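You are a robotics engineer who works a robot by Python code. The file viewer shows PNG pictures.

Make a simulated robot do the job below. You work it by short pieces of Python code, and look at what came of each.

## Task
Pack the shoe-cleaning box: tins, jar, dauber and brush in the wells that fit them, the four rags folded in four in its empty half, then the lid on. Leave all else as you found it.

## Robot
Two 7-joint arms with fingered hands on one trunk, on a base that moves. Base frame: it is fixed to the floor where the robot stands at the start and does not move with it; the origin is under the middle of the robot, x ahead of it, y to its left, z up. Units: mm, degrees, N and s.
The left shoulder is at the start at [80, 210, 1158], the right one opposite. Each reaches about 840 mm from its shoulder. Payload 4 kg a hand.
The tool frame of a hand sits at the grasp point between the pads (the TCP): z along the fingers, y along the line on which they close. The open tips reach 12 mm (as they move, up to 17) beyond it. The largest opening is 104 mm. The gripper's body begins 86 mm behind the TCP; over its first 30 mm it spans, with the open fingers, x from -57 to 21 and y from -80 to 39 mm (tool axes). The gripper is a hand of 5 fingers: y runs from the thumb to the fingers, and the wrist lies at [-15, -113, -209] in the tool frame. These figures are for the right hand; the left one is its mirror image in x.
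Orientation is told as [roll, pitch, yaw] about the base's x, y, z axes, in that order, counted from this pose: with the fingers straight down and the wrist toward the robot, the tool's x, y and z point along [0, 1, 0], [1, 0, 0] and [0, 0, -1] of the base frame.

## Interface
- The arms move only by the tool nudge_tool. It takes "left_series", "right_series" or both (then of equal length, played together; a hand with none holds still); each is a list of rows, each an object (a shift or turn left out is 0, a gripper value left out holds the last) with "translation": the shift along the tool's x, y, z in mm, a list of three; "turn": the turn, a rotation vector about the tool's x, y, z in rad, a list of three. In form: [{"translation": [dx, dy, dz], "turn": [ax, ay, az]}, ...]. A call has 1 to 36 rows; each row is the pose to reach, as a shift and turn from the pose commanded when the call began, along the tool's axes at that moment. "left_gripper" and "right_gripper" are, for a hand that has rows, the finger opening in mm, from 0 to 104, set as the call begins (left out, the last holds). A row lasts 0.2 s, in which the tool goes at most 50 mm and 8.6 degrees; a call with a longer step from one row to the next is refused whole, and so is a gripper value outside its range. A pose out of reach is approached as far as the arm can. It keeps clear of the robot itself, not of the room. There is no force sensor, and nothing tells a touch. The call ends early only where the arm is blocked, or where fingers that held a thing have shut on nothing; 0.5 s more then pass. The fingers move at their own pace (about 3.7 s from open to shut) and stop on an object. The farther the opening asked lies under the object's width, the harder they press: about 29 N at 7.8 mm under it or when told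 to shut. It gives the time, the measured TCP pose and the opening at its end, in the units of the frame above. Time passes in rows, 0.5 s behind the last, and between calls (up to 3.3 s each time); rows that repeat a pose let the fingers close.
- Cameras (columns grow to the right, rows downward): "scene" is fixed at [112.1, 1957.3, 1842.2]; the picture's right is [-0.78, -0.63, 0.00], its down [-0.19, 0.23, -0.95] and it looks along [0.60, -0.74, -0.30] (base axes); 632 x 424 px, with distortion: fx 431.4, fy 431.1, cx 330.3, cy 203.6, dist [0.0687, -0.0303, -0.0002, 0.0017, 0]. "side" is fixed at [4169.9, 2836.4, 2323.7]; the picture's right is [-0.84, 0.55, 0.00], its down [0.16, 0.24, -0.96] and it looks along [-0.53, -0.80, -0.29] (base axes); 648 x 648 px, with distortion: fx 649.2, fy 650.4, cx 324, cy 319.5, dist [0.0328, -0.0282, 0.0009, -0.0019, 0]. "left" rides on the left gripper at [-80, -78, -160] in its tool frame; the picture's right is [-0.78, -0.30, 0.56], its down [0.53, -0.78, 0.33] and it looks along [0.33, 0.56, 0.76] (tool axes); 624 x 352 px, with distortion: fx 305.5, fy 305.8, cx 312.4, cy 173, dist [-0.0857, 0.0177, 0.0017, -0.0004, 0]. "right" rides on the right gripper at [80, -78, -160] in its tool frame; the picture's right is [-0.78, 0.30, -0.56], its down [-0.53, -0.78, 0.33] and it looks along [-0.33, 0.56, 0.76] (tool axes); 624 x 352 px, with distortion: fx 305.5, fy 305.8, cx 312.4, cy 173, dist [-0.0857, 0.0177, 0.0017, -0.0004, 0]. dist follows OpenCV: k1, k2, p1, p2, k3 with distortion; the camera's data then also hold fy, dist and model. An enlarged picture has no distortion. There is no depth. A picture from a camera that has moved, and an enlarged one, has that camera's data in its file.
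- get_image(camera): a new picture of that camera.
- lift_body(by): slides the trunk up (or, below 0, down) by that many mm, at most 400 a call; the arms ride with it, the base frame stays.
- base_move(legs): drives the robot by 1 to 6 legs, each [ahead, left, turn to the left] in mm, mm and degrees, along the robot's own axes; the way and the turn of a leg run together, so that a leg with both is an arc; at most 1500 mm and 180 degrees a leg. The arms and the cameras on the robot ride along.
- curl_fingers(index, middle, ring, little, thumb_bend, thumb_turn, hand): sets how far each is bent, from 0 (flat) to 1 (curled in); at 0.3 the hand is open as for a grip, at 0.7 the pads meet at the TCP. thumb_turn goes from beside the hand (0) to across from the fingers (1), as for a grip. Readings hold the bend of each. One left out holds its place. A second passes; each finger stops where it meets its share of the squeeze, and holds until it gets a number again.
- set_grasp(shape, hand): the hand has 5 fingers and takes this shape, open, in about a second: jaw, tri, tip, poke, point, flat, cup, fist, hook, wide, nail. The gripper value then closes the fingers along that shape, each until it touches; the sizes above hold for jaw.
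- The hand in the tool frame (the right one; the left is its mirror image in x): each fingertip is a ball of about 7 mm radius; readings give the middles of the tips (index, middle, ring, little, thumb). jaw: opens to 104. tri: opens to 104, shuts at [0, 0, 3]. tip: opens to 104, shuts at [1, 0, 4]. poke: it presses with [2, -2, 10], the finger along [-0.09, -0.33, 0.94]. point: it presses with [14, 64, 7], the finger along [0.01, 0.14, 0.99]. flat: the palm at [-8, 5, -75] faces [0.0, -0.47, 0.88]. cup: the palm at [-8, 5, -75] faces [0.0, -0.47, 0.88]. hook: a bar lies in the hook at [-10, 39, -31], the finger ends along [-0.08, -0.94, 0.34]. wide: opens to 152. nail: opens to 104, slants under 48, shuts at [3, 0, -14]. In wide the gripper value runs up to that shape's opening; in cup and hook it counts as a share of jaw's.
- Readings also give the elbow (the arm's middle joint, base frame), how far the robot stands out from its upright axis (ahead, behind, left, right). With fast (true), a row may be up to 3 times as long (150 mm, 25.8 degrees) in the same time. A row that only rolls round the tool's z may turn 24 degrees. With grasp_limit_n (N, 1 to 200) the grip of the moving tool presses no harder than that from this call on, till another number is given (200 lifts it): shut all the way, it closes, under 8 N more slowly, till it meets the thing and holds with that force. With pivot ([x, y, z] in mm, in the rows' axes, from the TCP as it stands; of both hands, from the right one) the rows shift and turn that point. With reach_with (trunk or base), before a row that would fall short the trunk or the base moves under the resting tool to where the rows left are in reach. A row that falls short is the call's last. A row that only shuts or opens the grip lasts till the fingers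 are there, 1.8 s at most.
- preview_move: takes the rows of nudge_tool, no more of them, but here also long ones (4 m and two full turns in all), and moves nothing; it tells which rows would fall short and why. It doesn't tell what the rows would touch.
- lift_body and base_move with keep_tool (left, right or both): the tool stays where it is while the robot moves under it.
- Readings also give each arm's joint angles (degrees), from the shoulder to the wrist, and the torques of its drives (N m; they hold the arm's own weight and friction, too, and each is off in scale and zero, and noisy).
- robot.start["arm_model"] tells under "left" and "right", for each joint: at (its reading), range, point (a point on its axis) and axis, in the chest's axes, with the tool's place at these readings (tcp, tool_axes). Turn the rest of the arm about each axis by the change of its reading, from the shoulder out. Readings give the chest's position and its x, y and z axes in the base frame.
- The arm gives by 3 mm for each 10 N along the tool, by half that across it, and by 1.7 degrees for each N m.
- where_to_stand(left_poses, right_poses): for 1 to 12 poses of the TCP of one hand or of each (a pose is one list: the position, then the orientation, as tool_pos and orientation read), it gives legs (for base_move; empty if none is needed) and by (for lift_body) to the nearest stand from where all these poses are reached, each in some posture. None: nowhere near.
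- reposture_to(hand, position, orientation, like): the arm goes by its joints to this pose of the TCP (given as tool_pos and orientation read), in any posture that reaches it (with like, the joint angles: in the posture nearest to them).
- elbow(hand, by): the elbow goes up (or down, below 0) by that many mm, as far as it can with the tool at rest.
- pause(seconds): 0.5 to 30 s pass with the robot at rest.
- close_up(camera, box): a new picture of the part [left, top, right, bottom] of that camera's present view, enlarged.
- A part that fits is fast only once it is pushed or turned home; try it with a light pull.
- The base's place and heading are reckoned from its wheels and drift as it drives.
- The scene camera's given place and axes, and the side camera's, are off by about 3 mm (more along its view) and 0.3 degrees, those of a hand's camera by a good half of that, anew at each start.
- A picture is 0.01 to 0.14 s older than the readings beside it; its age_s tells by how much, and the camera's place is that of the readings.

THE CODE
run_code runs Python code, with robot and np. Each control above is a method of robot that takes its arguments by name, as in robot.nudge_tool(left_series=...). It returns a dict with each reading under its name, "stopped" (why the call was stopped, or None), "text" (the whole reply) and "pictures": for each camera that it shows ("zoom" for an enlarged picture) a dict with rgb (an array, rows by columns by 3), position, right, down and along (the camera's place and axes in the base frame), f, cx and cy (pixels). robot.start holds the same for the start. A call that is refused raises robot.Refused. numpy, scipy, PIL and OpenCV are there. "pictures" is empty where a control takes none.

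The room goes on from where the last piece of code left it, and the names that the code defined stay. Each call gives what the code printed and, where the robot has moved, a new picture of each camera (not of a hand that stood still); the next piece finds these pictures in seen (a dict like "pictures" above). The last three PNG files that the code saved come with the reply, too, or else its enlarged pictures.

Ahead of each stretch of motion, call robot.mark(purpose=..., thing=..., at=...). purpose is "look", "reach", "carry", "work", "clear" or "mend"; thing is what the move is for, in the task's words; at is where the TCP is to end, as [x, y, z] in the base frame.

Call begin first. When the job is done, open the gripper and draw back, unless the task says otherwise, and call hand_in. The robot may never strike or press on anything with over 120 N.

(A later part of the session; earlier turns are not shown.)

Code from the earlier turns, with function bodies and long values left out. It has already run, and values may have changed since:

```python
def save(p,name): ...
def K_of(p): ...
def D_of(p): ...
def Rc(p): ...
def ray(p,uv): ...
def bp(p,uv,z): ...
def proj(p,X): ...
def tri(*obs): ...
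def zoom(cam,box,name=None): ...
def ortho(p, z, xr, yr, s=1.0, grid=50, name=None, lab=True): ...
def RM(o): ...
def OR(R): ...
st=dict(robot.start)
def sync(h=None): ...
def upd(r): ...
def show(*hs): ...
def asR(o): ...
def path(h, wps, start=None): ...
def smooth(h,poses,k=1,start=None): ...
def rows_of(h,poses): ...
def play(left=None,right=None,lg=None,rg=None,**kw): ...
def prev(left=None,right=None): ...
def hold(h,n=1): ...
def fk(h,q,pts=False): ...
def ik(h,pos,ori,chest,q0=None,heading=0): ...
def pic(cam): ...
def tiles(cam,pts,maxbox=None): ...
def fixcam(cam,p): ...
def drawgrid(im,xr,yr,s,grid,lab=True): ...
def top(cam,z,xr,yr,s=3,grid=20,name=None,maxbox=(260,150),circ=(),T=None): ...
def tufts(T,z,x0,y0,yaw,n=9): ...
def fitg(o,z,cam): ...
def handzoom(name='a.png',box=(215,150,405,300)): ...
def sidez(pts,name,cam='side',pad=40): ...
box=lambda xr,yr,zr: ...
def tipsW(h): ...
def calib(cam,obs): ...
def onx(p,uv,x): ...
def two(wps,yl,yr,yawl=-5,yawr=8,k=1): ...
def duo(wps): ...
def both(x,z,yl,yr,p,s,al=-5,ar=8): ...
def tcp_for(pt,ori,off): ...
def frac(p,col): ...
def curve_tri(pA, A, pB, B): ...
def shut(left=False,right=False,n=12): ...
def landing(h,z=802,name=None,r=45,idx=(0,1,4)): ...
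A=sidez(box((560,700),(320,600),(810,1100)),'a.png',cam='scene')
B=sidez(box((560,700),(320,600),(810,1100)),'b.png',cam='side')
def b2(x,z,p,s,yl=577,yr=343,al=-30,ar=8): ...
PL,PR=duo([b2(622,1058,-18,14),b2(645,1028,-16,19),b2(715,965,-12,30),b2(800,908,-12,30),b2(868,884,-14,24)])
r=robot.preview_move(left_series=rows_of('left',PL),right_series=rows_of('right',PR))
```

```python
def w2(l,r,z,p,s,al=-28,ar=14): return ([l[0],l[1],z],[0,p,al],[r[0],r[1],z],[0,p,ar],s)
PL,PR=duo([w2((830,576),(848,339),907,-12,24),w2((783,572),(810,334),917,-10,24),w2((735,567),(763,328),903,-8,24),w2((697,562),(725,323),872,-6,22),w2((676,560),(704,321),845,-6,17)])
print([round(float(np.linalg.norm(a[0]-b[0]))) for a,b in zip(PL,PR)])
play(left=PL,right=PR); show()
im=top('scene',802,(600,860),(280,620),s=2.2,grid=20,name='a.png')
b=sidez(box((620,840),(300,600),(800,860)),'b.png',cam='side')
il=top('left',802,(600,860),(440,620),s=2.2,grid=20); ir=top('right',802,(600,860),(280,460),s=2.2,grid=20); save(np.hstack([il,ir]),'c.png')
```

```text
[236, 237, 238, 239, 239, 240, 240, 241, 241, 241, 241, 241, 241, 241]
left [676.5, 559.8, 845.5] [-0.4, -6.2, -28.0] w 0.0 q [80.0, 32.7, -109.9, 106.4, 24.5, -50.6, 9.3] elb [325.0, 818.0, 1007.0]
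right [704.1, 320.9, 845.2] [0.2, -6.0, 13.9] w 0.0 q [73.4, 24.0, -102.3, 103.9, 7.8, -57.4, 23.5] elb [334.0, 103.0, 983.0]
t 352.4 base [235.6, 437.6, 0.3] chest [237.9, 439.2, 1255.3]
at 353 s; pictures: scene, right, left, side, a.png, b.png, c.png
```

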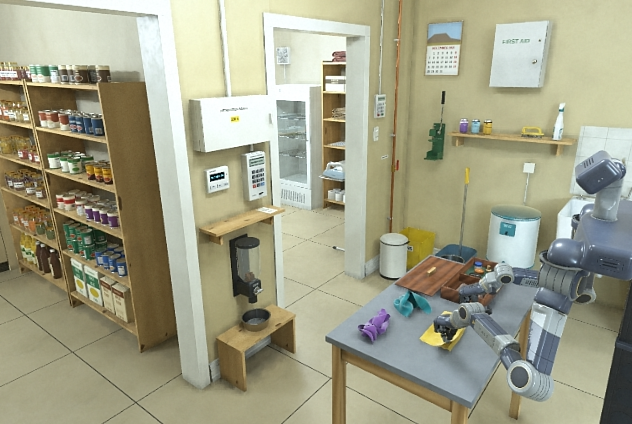

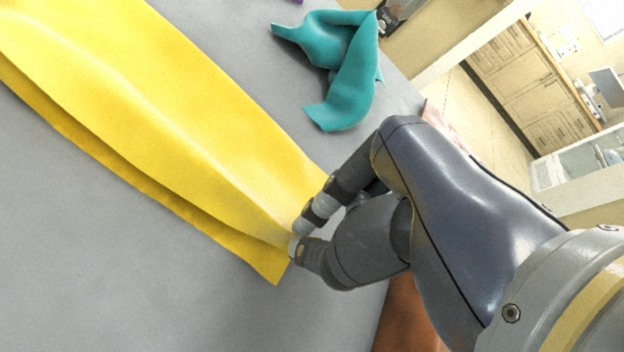

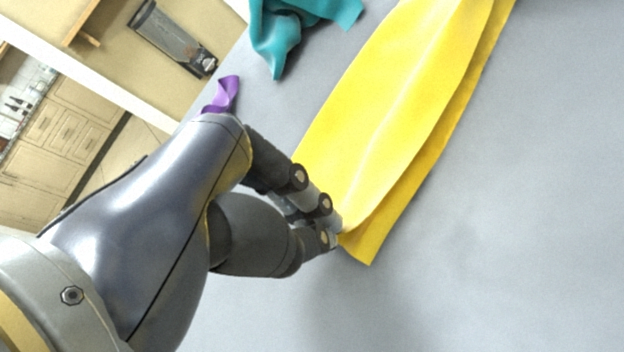

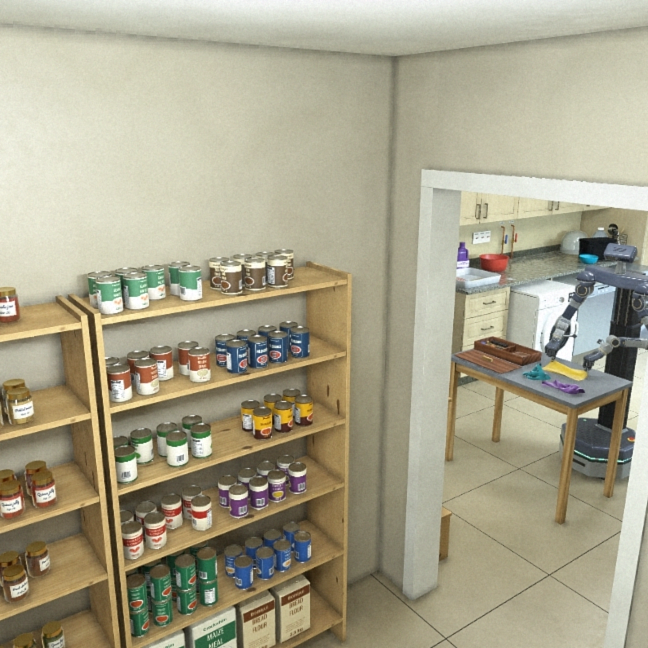

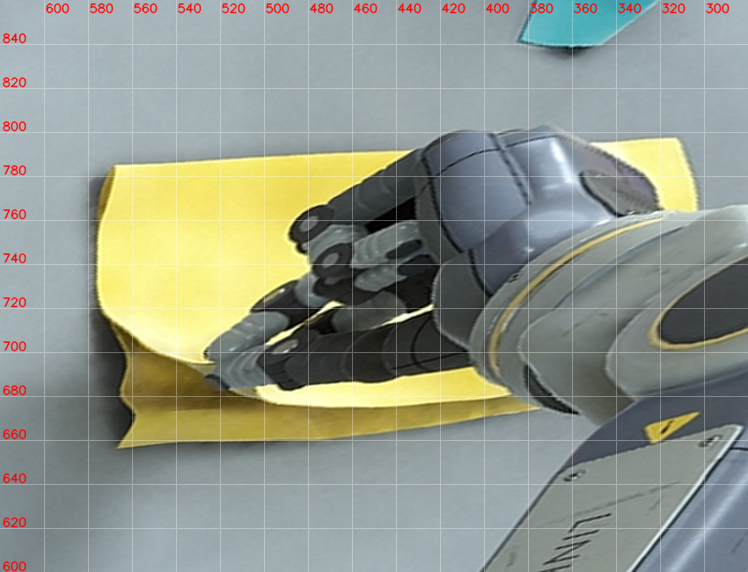

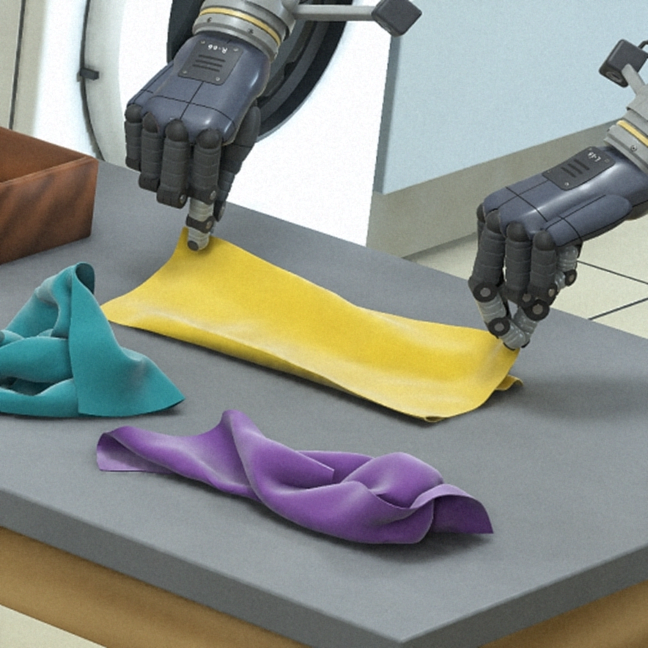

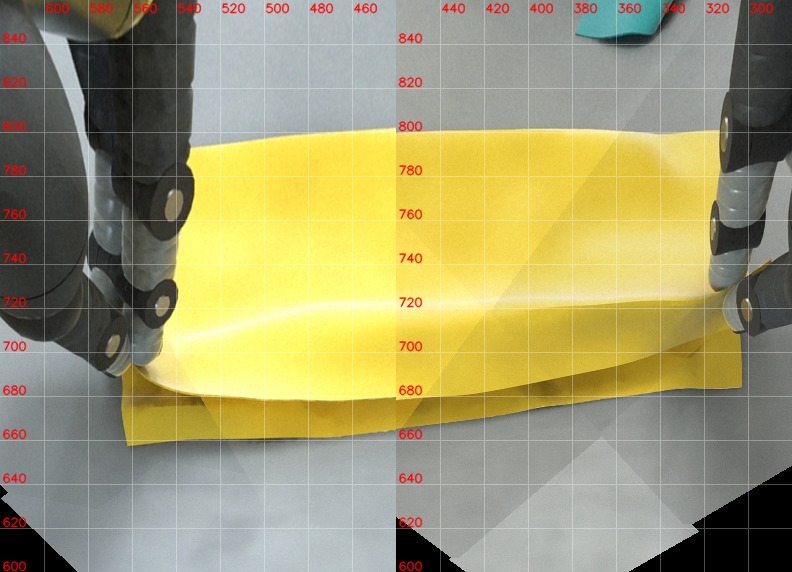

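```python
PL,PR=duo([w2((666,556),(693,316),838,-6,12),w2((667,556),(693,316),819,-5,10)])
play(left=PL,right=PR); show()
robot.mark(purpose='clear',thing='yellow rag',at=[667,560,880])
play(left=hold('left',1),right=hold('right',1),lg=26,rg=26); show()
PL=path('left',[([667,557,850],None,16),([665,575,885],None,25)]); PR=path('right',[([693,316,850],None,16),([700,325,885],None,25)])
play(left=PL,right=PR); show()
il=top('left',803,(620,840),(280,620),s=2.2,grid=20); ir=top('right',803,(620,840),(280,620),s=2.2,grid=20); save(np.vstack([il,ir]),'c.png')
b=sidez(box((620,840),(300,600),(800,860)),'b.png',cam='side')
```

```text
left [667.2, 555.2, 820.3] [-0.2, -4.9, -28.1] w 0.0 q [81.8, 31.4, -114.3, 103.8, 21.8, -48.2, 10.1] elb [319.0, 813.0, 1004.0]
right [692.8, 316.6, 819.2] [0.2, -5.1, 13.9] w 0.0 q [79.2, 24.4, -109.6, 101.7, 6.8, -53.5, 24.7] elb [323.0, 98.0, 985.0]
t 353.7 base [235.6, 437.6, 0.3] chest [237.7, 439.0, 1255.4]
left [666.7, 555.8, 819.5] [-0.2, -4.8, -28.1] w 27.7 q [82.0, 31.4, -114.5, 103.8, 21.7, -48.1, 10.1] elb [319.0, 814.0, 1004.0]
right [693.1, 315.9, 818.9] [0.2, -5.0, 13.9] w 27.6 q [79.3, 24.5, -109.7, 101.7, 6.9, -53.4, 24.7] elb [323.0, 98.0, 985.0]
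t 354.9 base [235.6, 437.6, 0.3] chest [237.9, 439.1, 1255.3]
left [664.7, 575.1, 885.5] [-0.2, -4.9, -28.1] w 27.6 q [80.4, 36.5, -106.3, 113.8, 29.1, -58.4, 9.6] elb [326.0, 833.0, 1018.0]
right [699.8, 325.1, 885.6] [0.2, -5.0, 13.9] w 27.6 q [66.1, 25.2, -93.9, 109.7, 10.3, -67.0, 23.4] elb [351.0, 104.0, 984.0]
t 356.2 base [235.6, 437.6, 0.3] chest [238.0, 439.4, 1255.3]
at 356 s; pictures: scene, right, left, side, c.png, b.png
```

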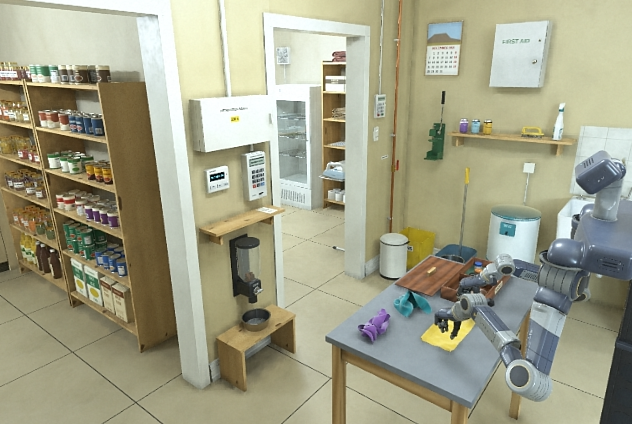

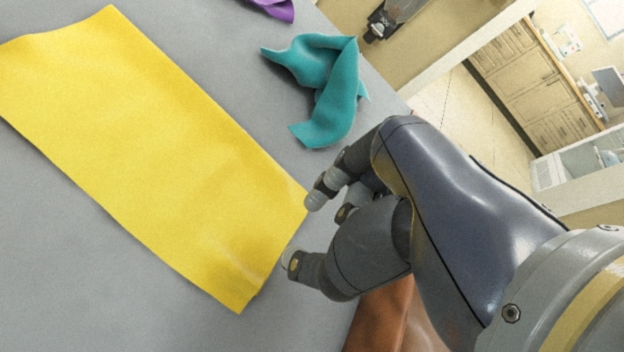

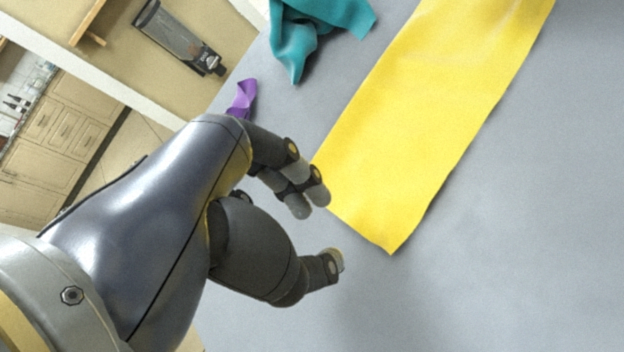

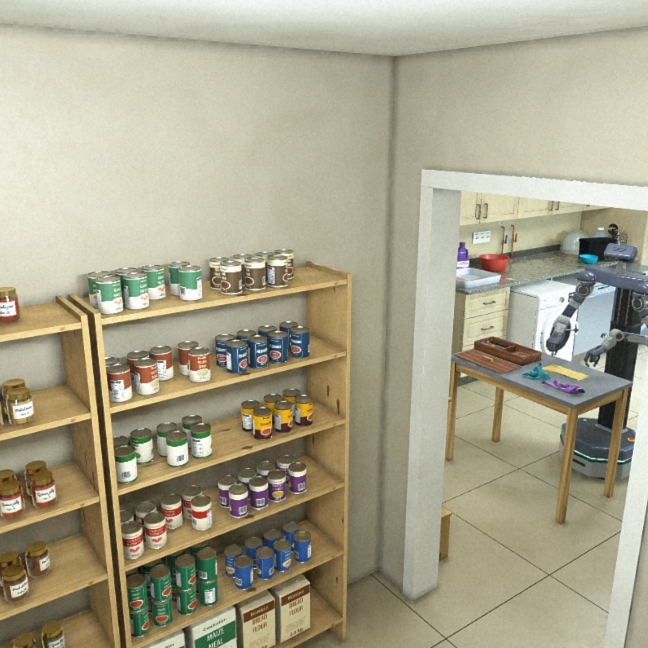

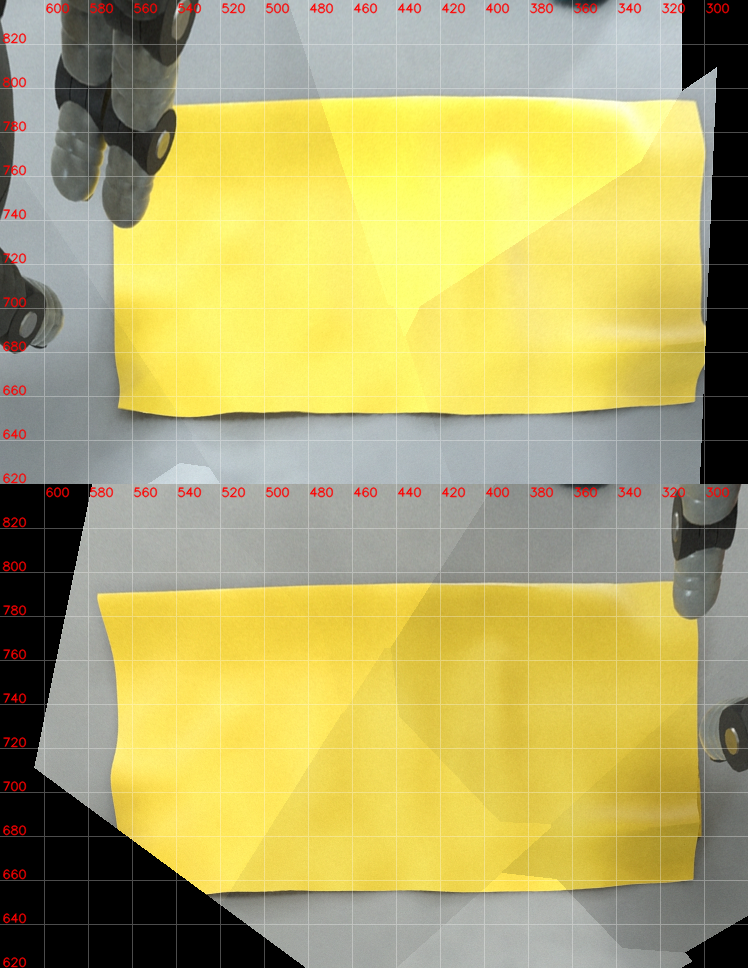

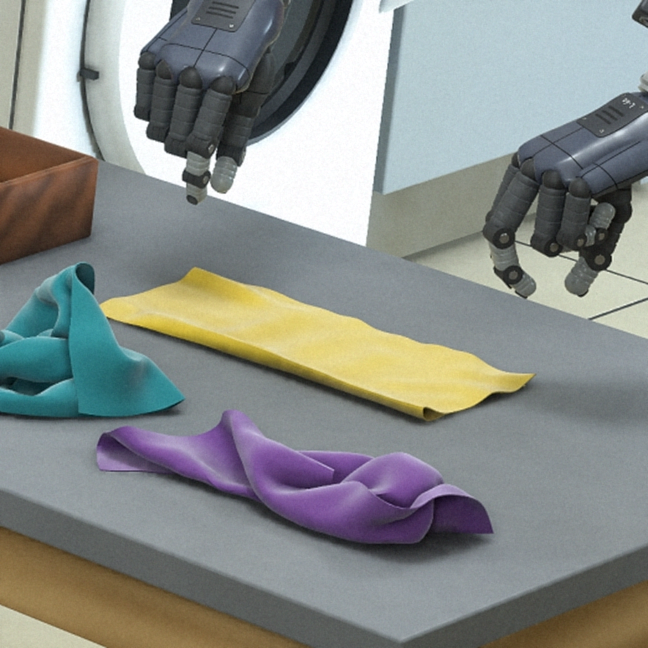

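```python
robot.mark(purpose='reach',thing='yellow rag',at=[724,437,812])
r=upd(robot.set_grasp(shape='tri',hand='right'))
PR=smooth('right',path('right',[([718,400,880],[0,-3,62],30),([724,437,832],[0,-1.5,88],22)]))
PL=smooth('left',path('left',[([720,640,920],[0,-8,-20],25),([760,665,940],[0,-10,-15],20)]))
r=robot.preview_move(left_series=rows_of('left',PL+[PL[-1]]*(len(PR)-len(PL))),right_series=rows_of('right',PR)); print(r['text'][:100])
play(left=PL,right=PR,rg=44); show(); print(st['right_fingertips'])
landing('right',z=804,name='a.png',r=80)
```

```text
every row is in reach
left fingertips at the last pose, as now bent (base frame): [[778.0, 652.0, 93
left [760.3, 665.2, 939.9] [-0.2, -10.0, -14.9] w 27.6 q [70.7, 44.9, -84.4, 104.3, 37.3, -57.6, 12.2] elb [365.0, 855.0, 1041.0]
right [723.7, 437.4, 833.4] [0.1, -1.8, 88.0] w 44.3 q [26.4, 51.1, -80.8, 67.7, 83.2, -58.7, -58.4] elb [516.0, 110.0, 1065.0]
t 359.9 base [235.6, 437.6, 0.3] chest [238.7, 439.5, 1255.3]
[[7.9, 28.5, 4.1], [-8.5, 28.9, 3.1], [-25.7, -7.6, -55.0], [-35.9, -8.0, -61.7], [-0.6, -29.9, 3.4]]
at 360 s; pictures: scene, right, left, side, a.png
```

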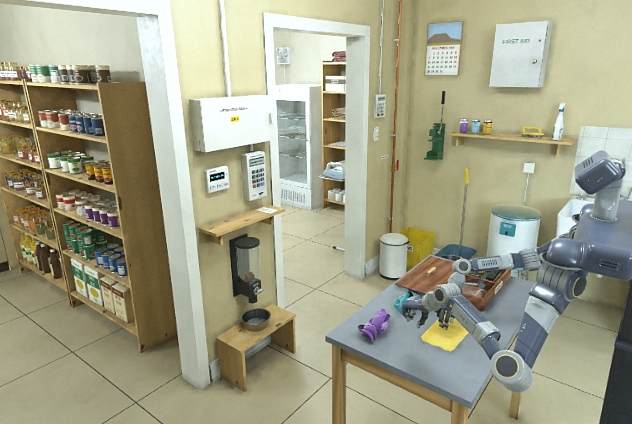

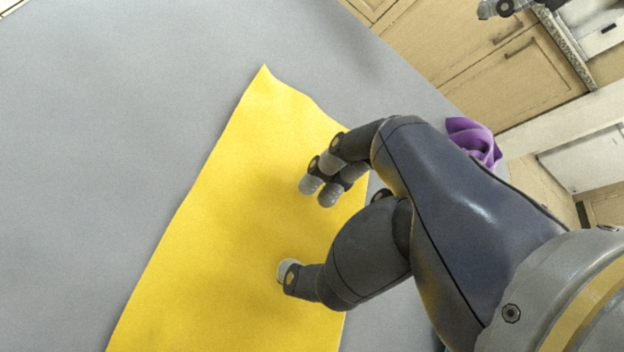

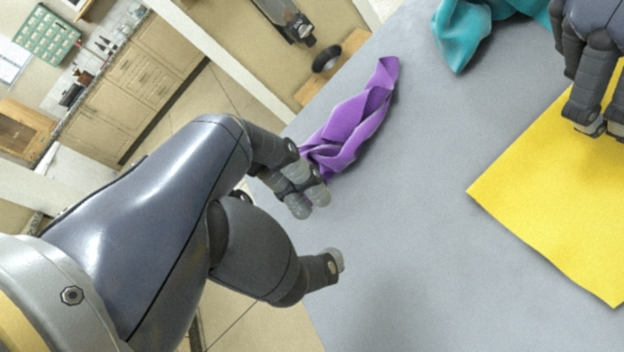

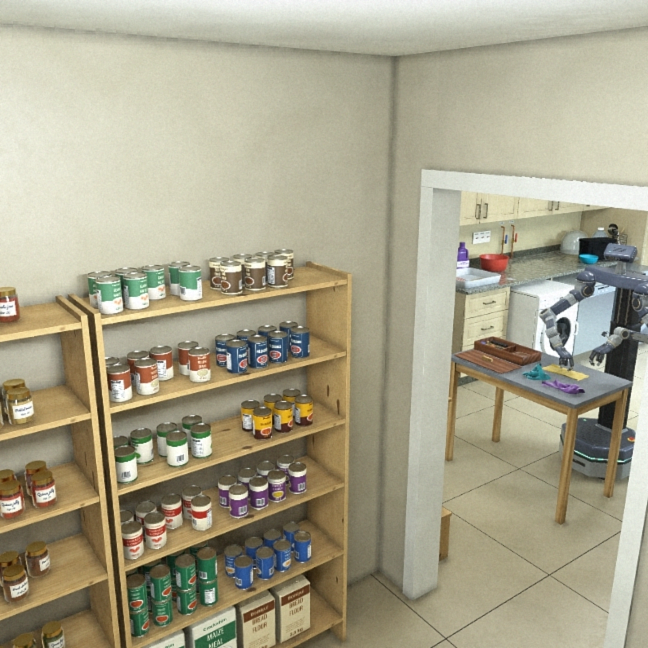

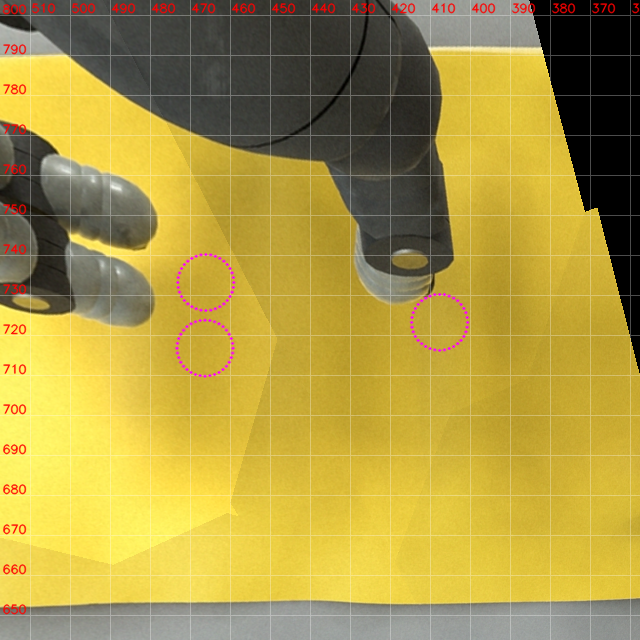

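```python
play(right=path('right',[([724,437,816],[0,-0.8,89],16),([724,437,807],None,9)])); show('right'); print(np.round(tipsW('right'),1)[[0,1,4]],st['right_fingertips'])
play(right=hold('right',1),rg=22,grasp_limit_n=25); show('right'); print(np.round(tipsW('right'),1)[[0,1,4]])
a=zoom('right',(180,120,420,330),'a.png')
A=sidez(box((650,800),(340,540),(800,840)),'b.png',cam='scene',pad=10)
B=sidez(box((650,800),(340,540),(800,840)),'c.png',cam='side',pad=10)
```

```text
right off by 5.3 [0.  0.8 5.2]
right [724.0, 437.8, 812.2] [-0.1, -0.5, 88.9] w 44.8 q [24.2, 50.0, -80.5, 63.7, 82.9, -57.8, -61.4] elb [517.0, 119.0, 1060.0]
t 360.8 base [235.6, 437.6, 0.3] chest [237.1, 439.8, 1255.5]
[[716.7 466.5 808.3]
 [733.1 466.6 809.4]
 [723.8 408.4 809.6]] [[7.9, 28.5, 4.1], [-8.5, 28.9, 3.1], [-25.7, -7.6, -55.0], [-35.9, -8.0, -61.7], [-0.4, -29.4, 2.3]]
right [724.4, 438.5, 810.2] [0.0, -0.9, 89.0] w 22.4 q [24.3, 49.7, -80.4, 63.5, 83.2, -57.7, -62.0] elb [515.0, 119.0, 1059.0]
t 361.7 base [235.6, 437.6, 0.3] chest [238.3, 440.0, 1255.2]
[[716.6 452.8 808.7]
 [733.7 450.2 809.9]
 [721.9 437.4 813.8]]
at 362 s; pictures: scene, right, side, a.png, b.png, c.png
```

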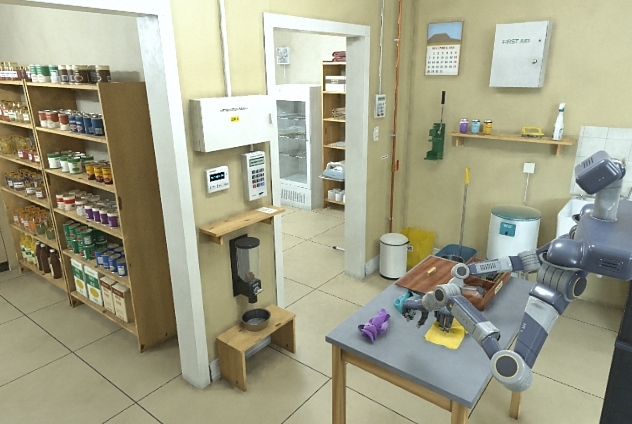

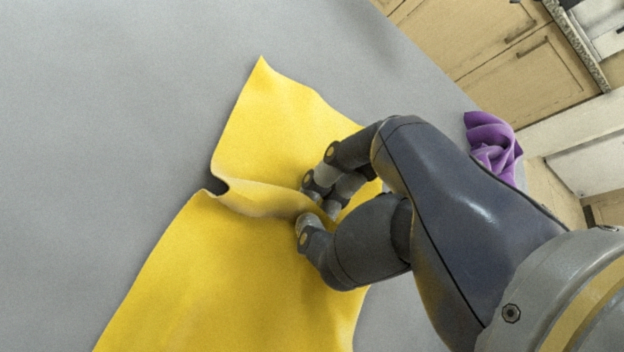

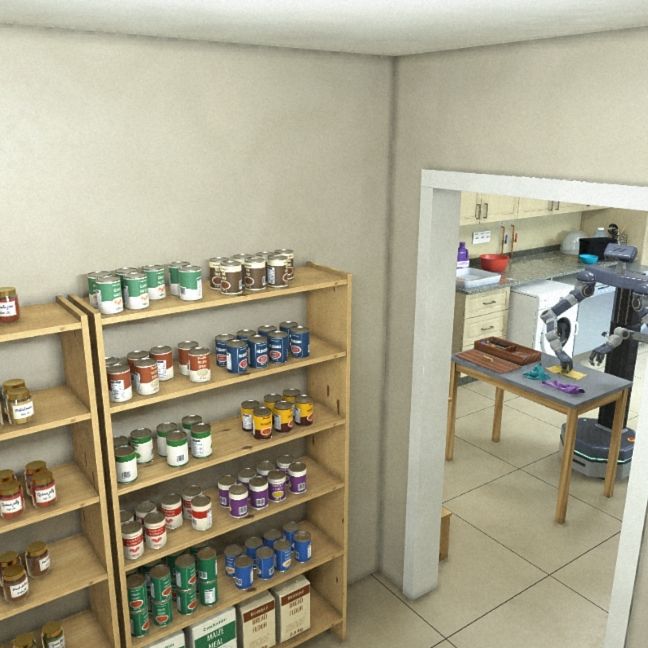

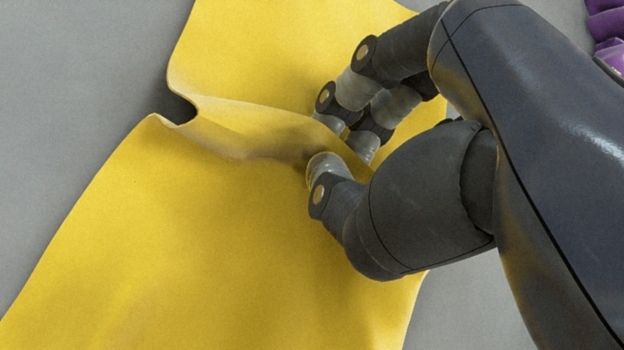

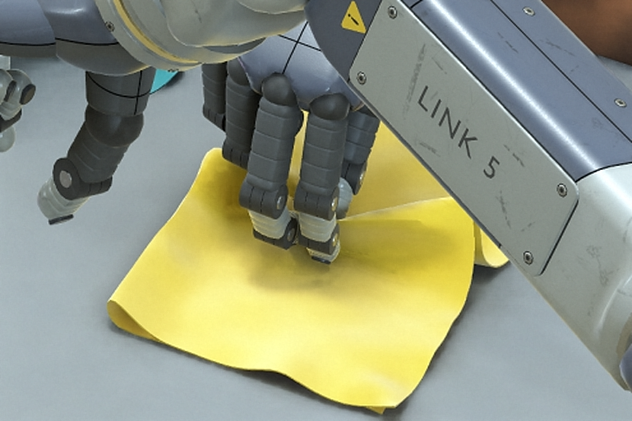

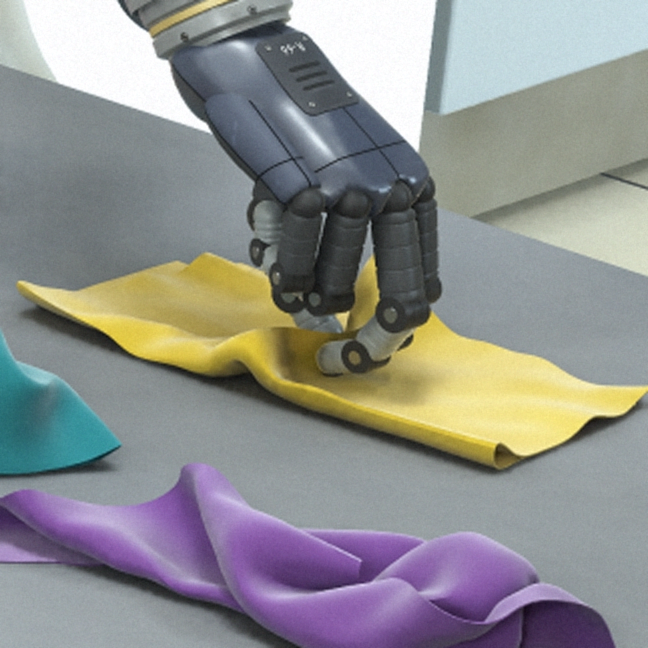

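```python
shut(right=True,n=14); show('right'); print(st['right_fingertips'])
robot.mark(purpose='work',thing='yellow rag',at=[735,420,975])
play(right=path('right',[([724,438,850],[0,-1,89],14),([730,432,965],[0,-3,89],26)])); show('right'); print(st['right_fingertips'])
A=sidez(box((650,810),(370,500),(800,990)),'b.png',cam='scene',pad=10)
B=sidez(box((650,810),(370,500),(800,990)),'c.png',cam='side',pad=10)
```

```text
right off by 5.3 [0.7 2.  4.9]
right off by 5.5 [0.9 2.  5. ]
right off by 5.4 [0.7 2.  5. ]
right [724.7, 439.0, 812.0] [-0.1, -1.2, 88.9] w 10.4 q [24.3, 49.7, -80.3, 63.6, 83.3, -57.7, -62.0] elb [515.0, 119.0, 1059.0]
t 363.2 base [235.6, 437.6, 0.3] chest [238.0, 439.9, 1255.3]
[[7.8, 11.8, 4.2], [-9.1, 9.5, 1.2], [-24.6, -5.1, -65.2], [-36.8, -6.3, -69.7], [1.4, -2.0, -1.0]]
right [730.1, 432.4, 965.6] [-0.1, -3.0, 88.9] w 1.9 q [28.4, 63.7, -74.9, 78.8, 89.3, -69.4, -47.3] elb [542.0, 86.0, 1118.0]
t 365.5 base [235.6, 437.6, 0.3] chest [239.0, 439.6, 1254.8]
[[9.3, 9.3, 4.5], [-10.4, 7.5, 3.3], [-24.6, -5.1, -65.2], [-36.8, -6.3, -69.7], [0.4, -3.4, 0.8]]
at 366 s; pictures: scene, right, side, b.png, c.png
```

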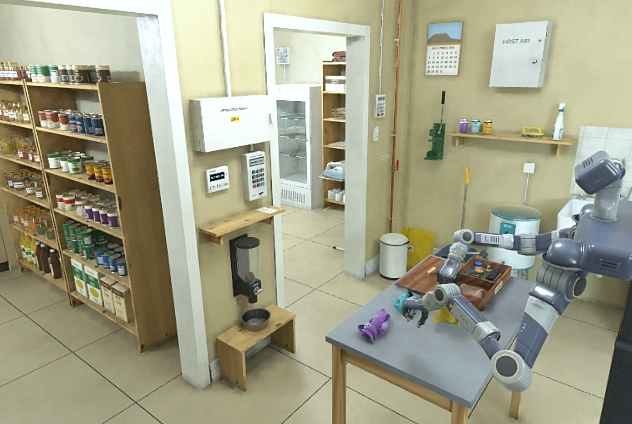

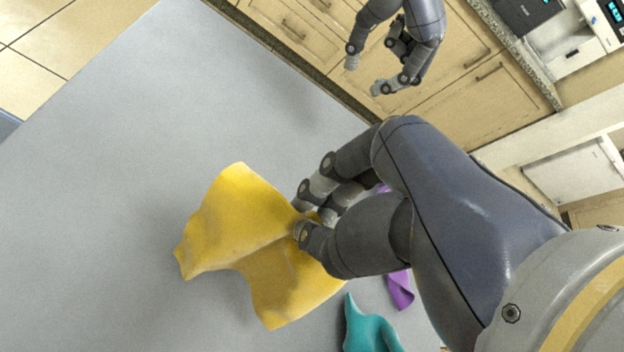

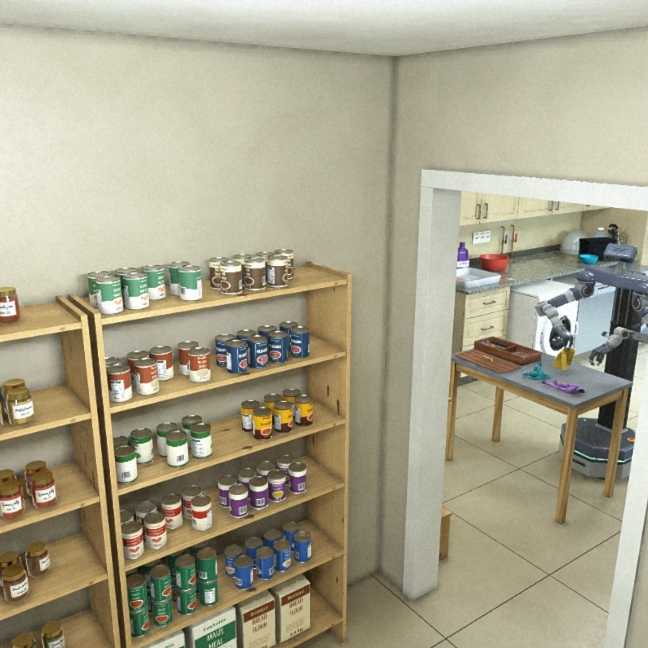

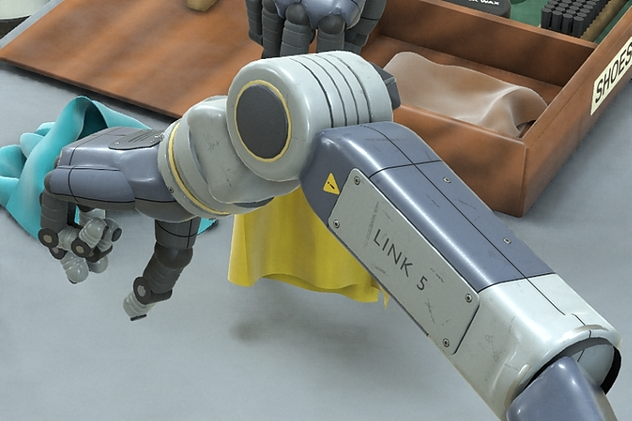

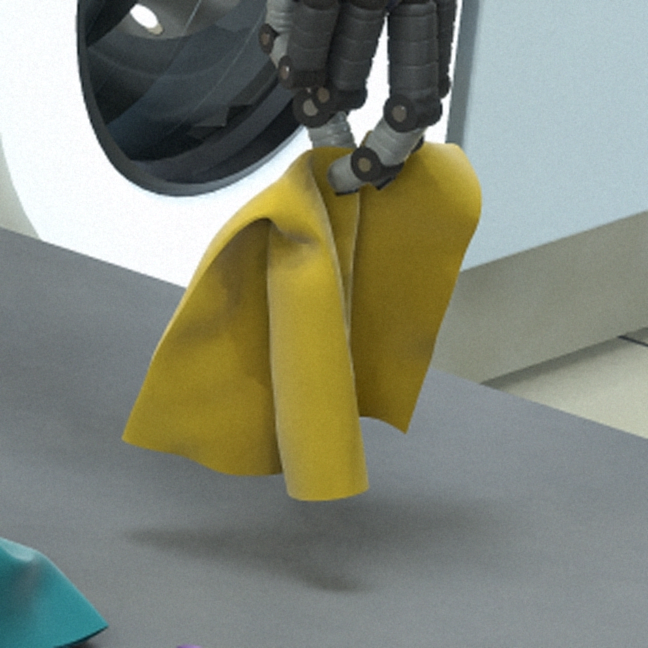

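```python
C=zoom('right',(150,140,400,345),'a.png')
B=sidez(box((650,810),(350,480),(810,985)),'b.png',cam='side',pad=10)
A=sidez(box((660,900),(-10,220),(800,870)),'c.png',cam='scene',pad=10)
```

```text
at 366 s; pictures: a.png, b.png, c.png
```

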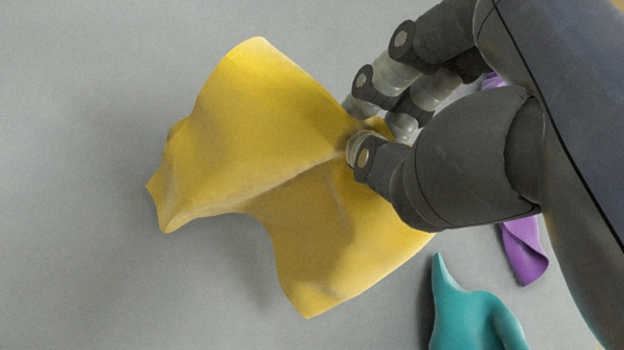

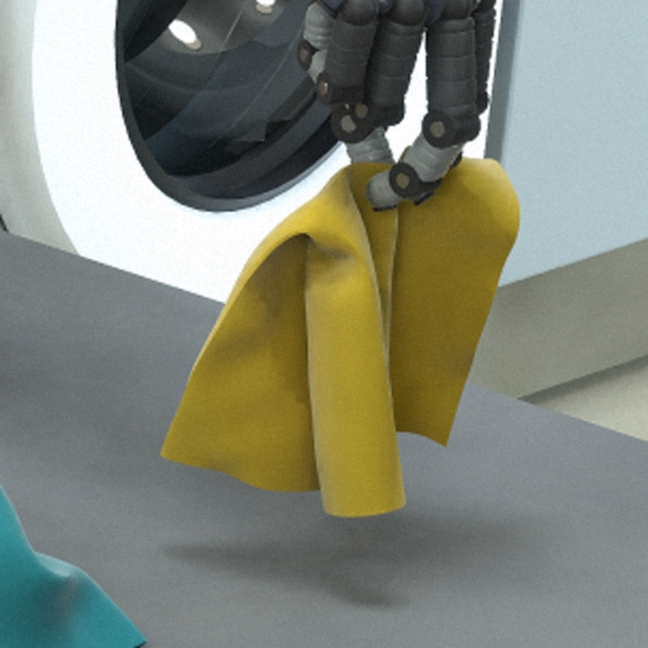

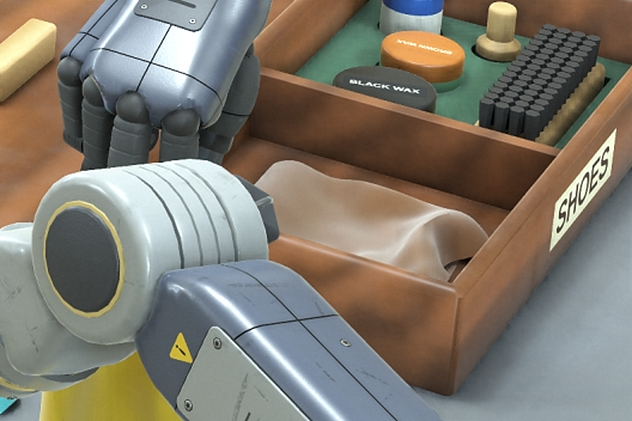

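```python
print('lead far',tri((B,(160,455)),(C,(308,318))))
print('ridge near',tri((B,(505,175)),(C,(260,38))))
print('near bottom',tri((B,(447,446)),(C,(146,187))),tri((B,(447,446)),(C,(165,232))))
S=sidez(box((650,810),(370,500),(800,990)),'a.png',cam='scene',pad=10)
l=pic('left'); save(l,'b.png')
```

```text
lead far (array([791.2, 388.5, 844.8]), [1.4, 1.4])
ridge near (array([676.7, 451.8, 961.8]), [0.8, 0.8])
near bottom (array([675.5, 426.4, 836.8]), [9.6, 9.6]) (array([687.7, 419.9, 839.2]), [21.8, 21.8])
at 366 s; pictures: a.png, b.png
```

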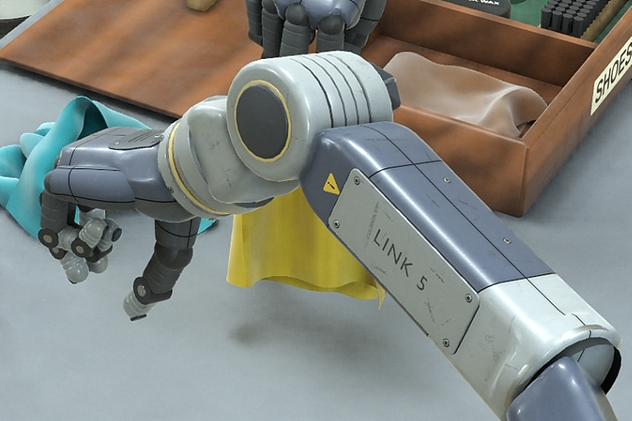

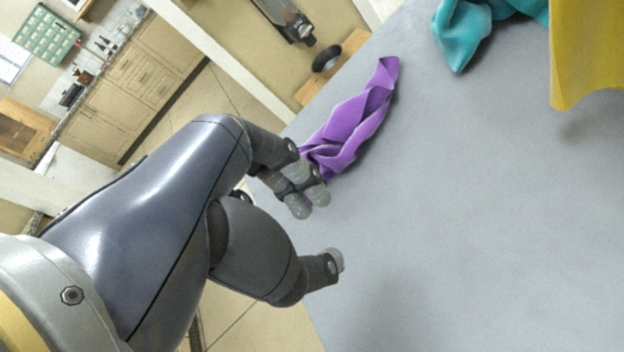

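```python
def try_(wps,h='right'):
    P=smooth(h,path(h,wps)); r=robot.preview_move(**{h+'_series':rows_of(h,P[:36])}); print(len(P),r['text'][:700]); return P
P=try_([([764,290,945],[0,-6,92],35),([768,200,930],[0,-12,92],25),([769,130,900],[0,-18,92],20),([769,80,872],[0,-22,92],18),([769,52,850],[0,-22,92],14)])
ch=np.array(st['chest position']); q=st['right_joint angles']
for p,R in P[::3]+P[-1:]:
    q,e,el=ik('right',p,R,ch,q); print(p.round(),q,e,el)
```

```text
20 right hand would fall short: row 16, 17, 18, 19, 20 (row 16: joint 4 at its end (1 is at the shoulder); short by 13.0 mm and 1.0 degrees; the last pose is in reach with the trunk moved by -200.0 mm; with reach_with the robot looks for a place from which the rows are in reach)
right fingertips at the last pose, as now bent (base frame): [[760.0, 61.0, 850.0], [779.0, 61.0, 849.0], [795.0, 24.0, 909.0], [807.0, 21.0, 913.0], [769.0, 49.0, 848.0]]
[737. 404. 961.] [ 31.  63. -74.  76.  92. -72. -53.] 0.0 [ 534.   75. 1114.]
[757. 318. 949.] [ 38.  62. -72.  68.  97. -79. -70.] 0.0 [ 510.   50. 1109.]
[766. 245. 938.] [ 43.  62. -69.  59. 101. -86. -84.] 0.0 [ 494.   35. 1107.]
[768. 182. 922.] [ 45.  62. -66.  46. 104. -92. -97.] 0.0 [ 488.   29. 1108.]
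[769. 131. 900.] [  42.   65.  -64.   25.  107.  -99. -112.] 0.0 [ 505.   37. 1118.]
[769.  92. 879.] [  36.   68.  -61.    5.  106. -104. -126.] 10.3 [ 527.   53. 1131.]
[769.  61. 857.] [  39.   66.  -55.    5.   99. -103. -129.] 32.0 [ 516.   46. 1123.]
[769.  52. 850.] [  39.   66.  -48.    5.   92. -103. -130.] 38.3 [ 514.   46. 1118.]
at 366 s; pictures: scene, side
```

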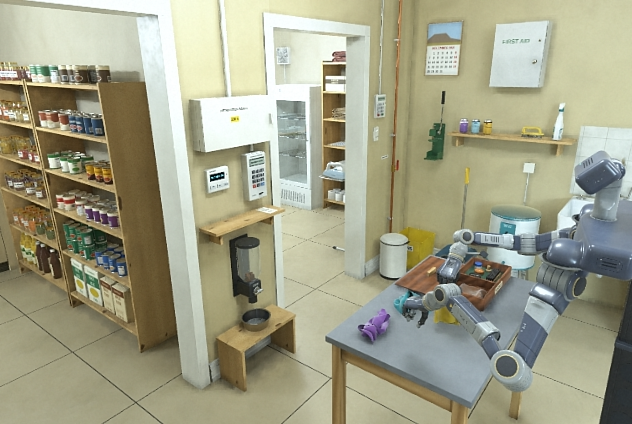

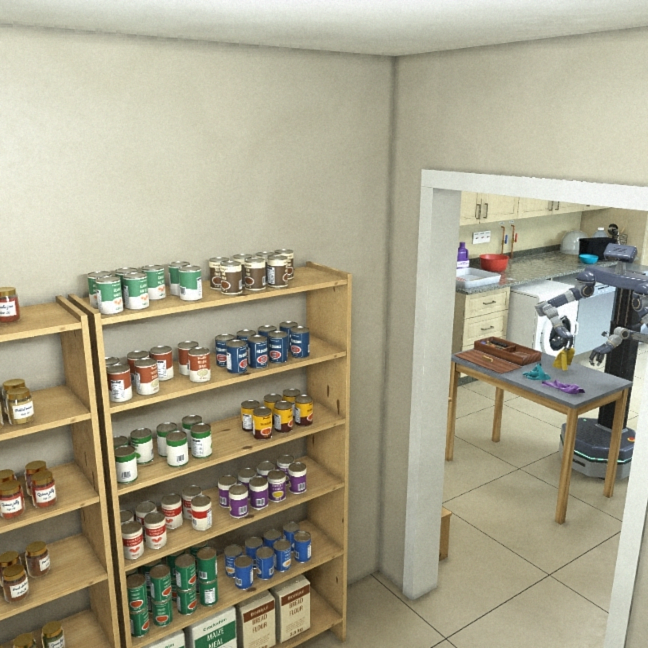

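```python
P=try_([([764,290,945],[-4,-3,94],35),([768,200,930],[-8,-5,94],25),([769,130,902],[-10,-7,93],20),([769,80,874],[-11,-8,92],18),([769,52,850],[-12,-8,92],14)])
ch=np.array(st['chest position']); q=st['right_joint angles']
for p,R in P[::3]+P[-1:]:
    q,e,el=ik('right',p,R,ch,q); print(p.round(),q,e,el)
```

```text
20 every row is in reach
right fingertips at the last pose, as now bent (base frame): [[761.0, 61.0, 846.0], [779.0, 60.0, 849.0], [780.0, 38.0, 918.0], [791.0, 36.0, 925.0], [769.0, 49.0, 849.0]]
[737. 404. 961.] [ 31.  63. -75.  77.  91. -71. -53.] 0.0 [ 534.   75. 1115.]
[757. 318. 949.] [ 39.  63. -73.  72.  95. -77. -70.] 0.0 [ 509.   46. 1112.]
[766. 245. 938.] [ 46.  62. -72.  67.  97. -81. -83.] 0.0 [ 483.   25. 1108.]
[768. 182. 923.] [ 52.  61. -71.  61.  98. -84. -94.] 0.0 [ 463.   13. 1104.]
[769. 131. 902.] [  54.   61.  -69.   52.  100.  -86. -105.] 0.0 [ 455.    9. 1102.]
[769.  92. 881.] [  53.   61.  -68.   42.  101.  -88. -114.] 0.0 [ 457.    9. 1103.]
[769.  61. 858.] [  51.   62.  -67.   31.  102.  -89. -123.] 0.0 [ 467.   14. 1106.]
[769.  52. 850.] [  50.   62.  -67.   26.  102.  -89. -127.] 0.0 [ 473.   17. 1108.]
at 366 s; pictures: scene, side
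```

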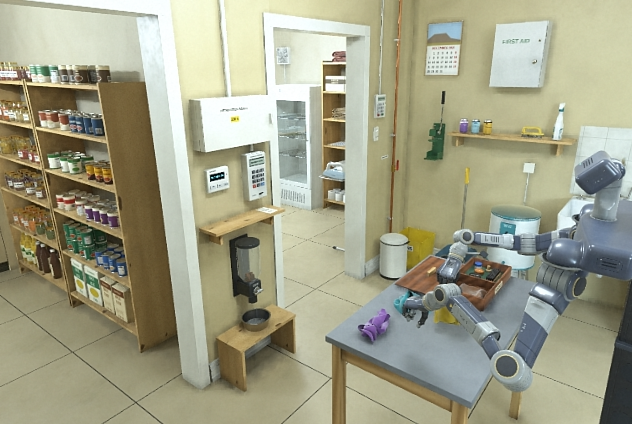

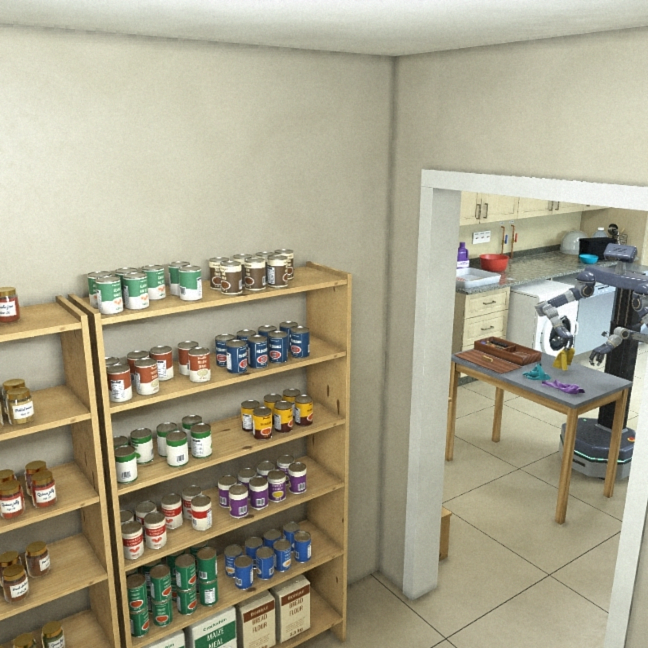

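```python
robot.mark(purpose='carry',thing='yellow rag',at=[769,52,845])
play(right=P[:14]); show('right')
A=sidez(box((670,880),(20,280),(800,930)),'a.png',cam='scene',pad=10)
B=sidez(box((670,880),(20,280),(800,930)),'b.png',cam='side',pad=10)
```

```text
right [769.2, 116.9, 895.4] [-10.1, -7.0, 92.9] w 2.1 q [54.2, 60.5, -68.2, 49.1, 99.2, -87.3, -108.0] elb [453.0, 10.0, 1102.0]
t 369.7 base [235.6, 437.6, 0.3] chest [238.9, 438.6, 1255.5]
at 370 s; pictures: scene, right, side, a.png, b.png
```

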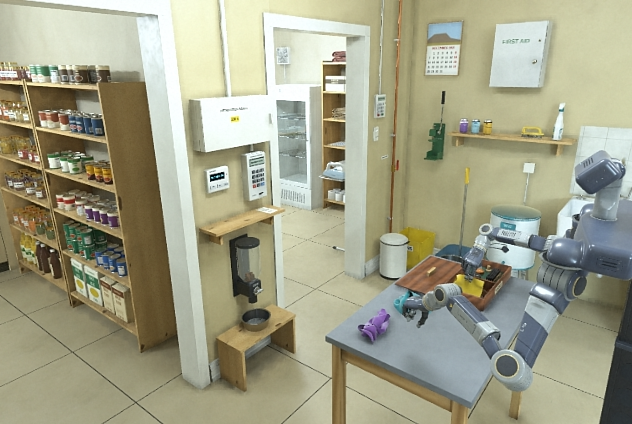

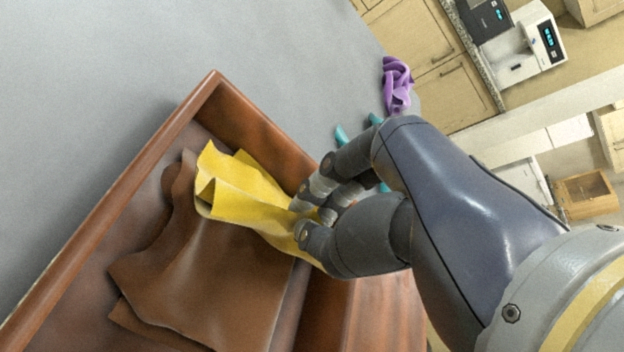

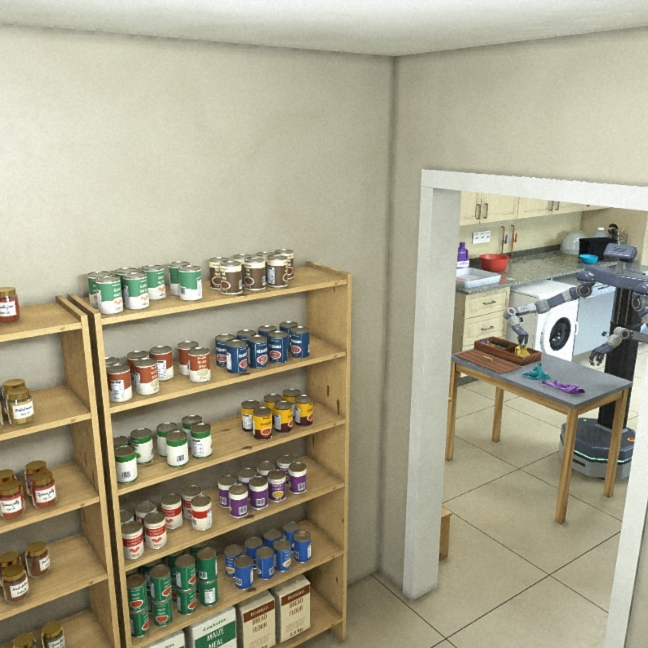

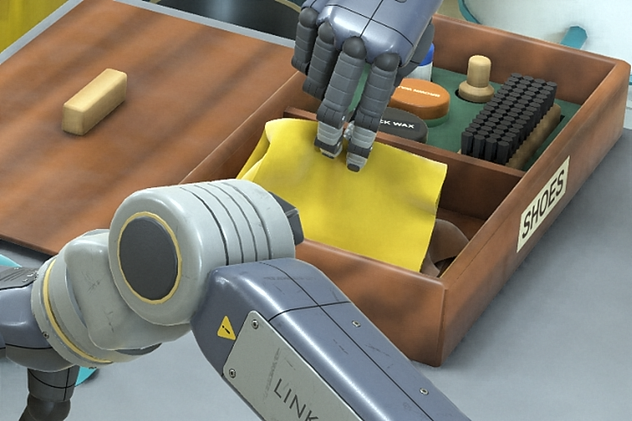

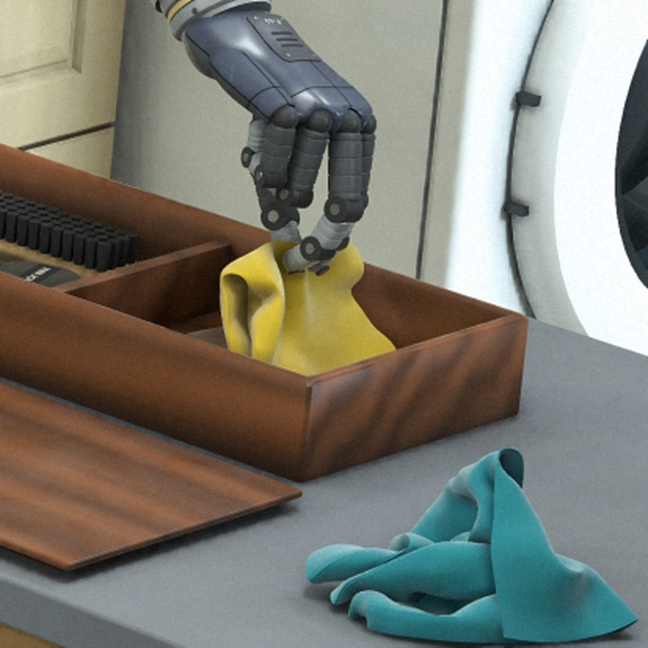

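```python
C=zoom('right',(150,110,380,300),'c.png')
P2=smooth('right',path('right',[([769,84,873],[-11,-8,92],14),([769,60,851],[-12,-8,92],12)]))
play(right=P2); show('right')
A=sidez(box((670,880),(20,220),(800,900)),'a.png',cam='scene',pad=10)
B=top('right',822,(660,880),(0,220),s=3,grid=20,name='b.png')
```

```text
right [769.0, 59.2, 850.6] [-11.9, -7.9, 92.0] w 2.1 q [51.0, 60.9, -64.9, 30.0, 99.6, -88.7, -124.5] elb [466.0, 18.0, 1102.0]
t 371.7 base [235.6, 437.6, 0.3] chest [238.8, 438.5, 1255.5]
at 372 s; pictures: scene, right, side, c.png, a.png, b.png
```

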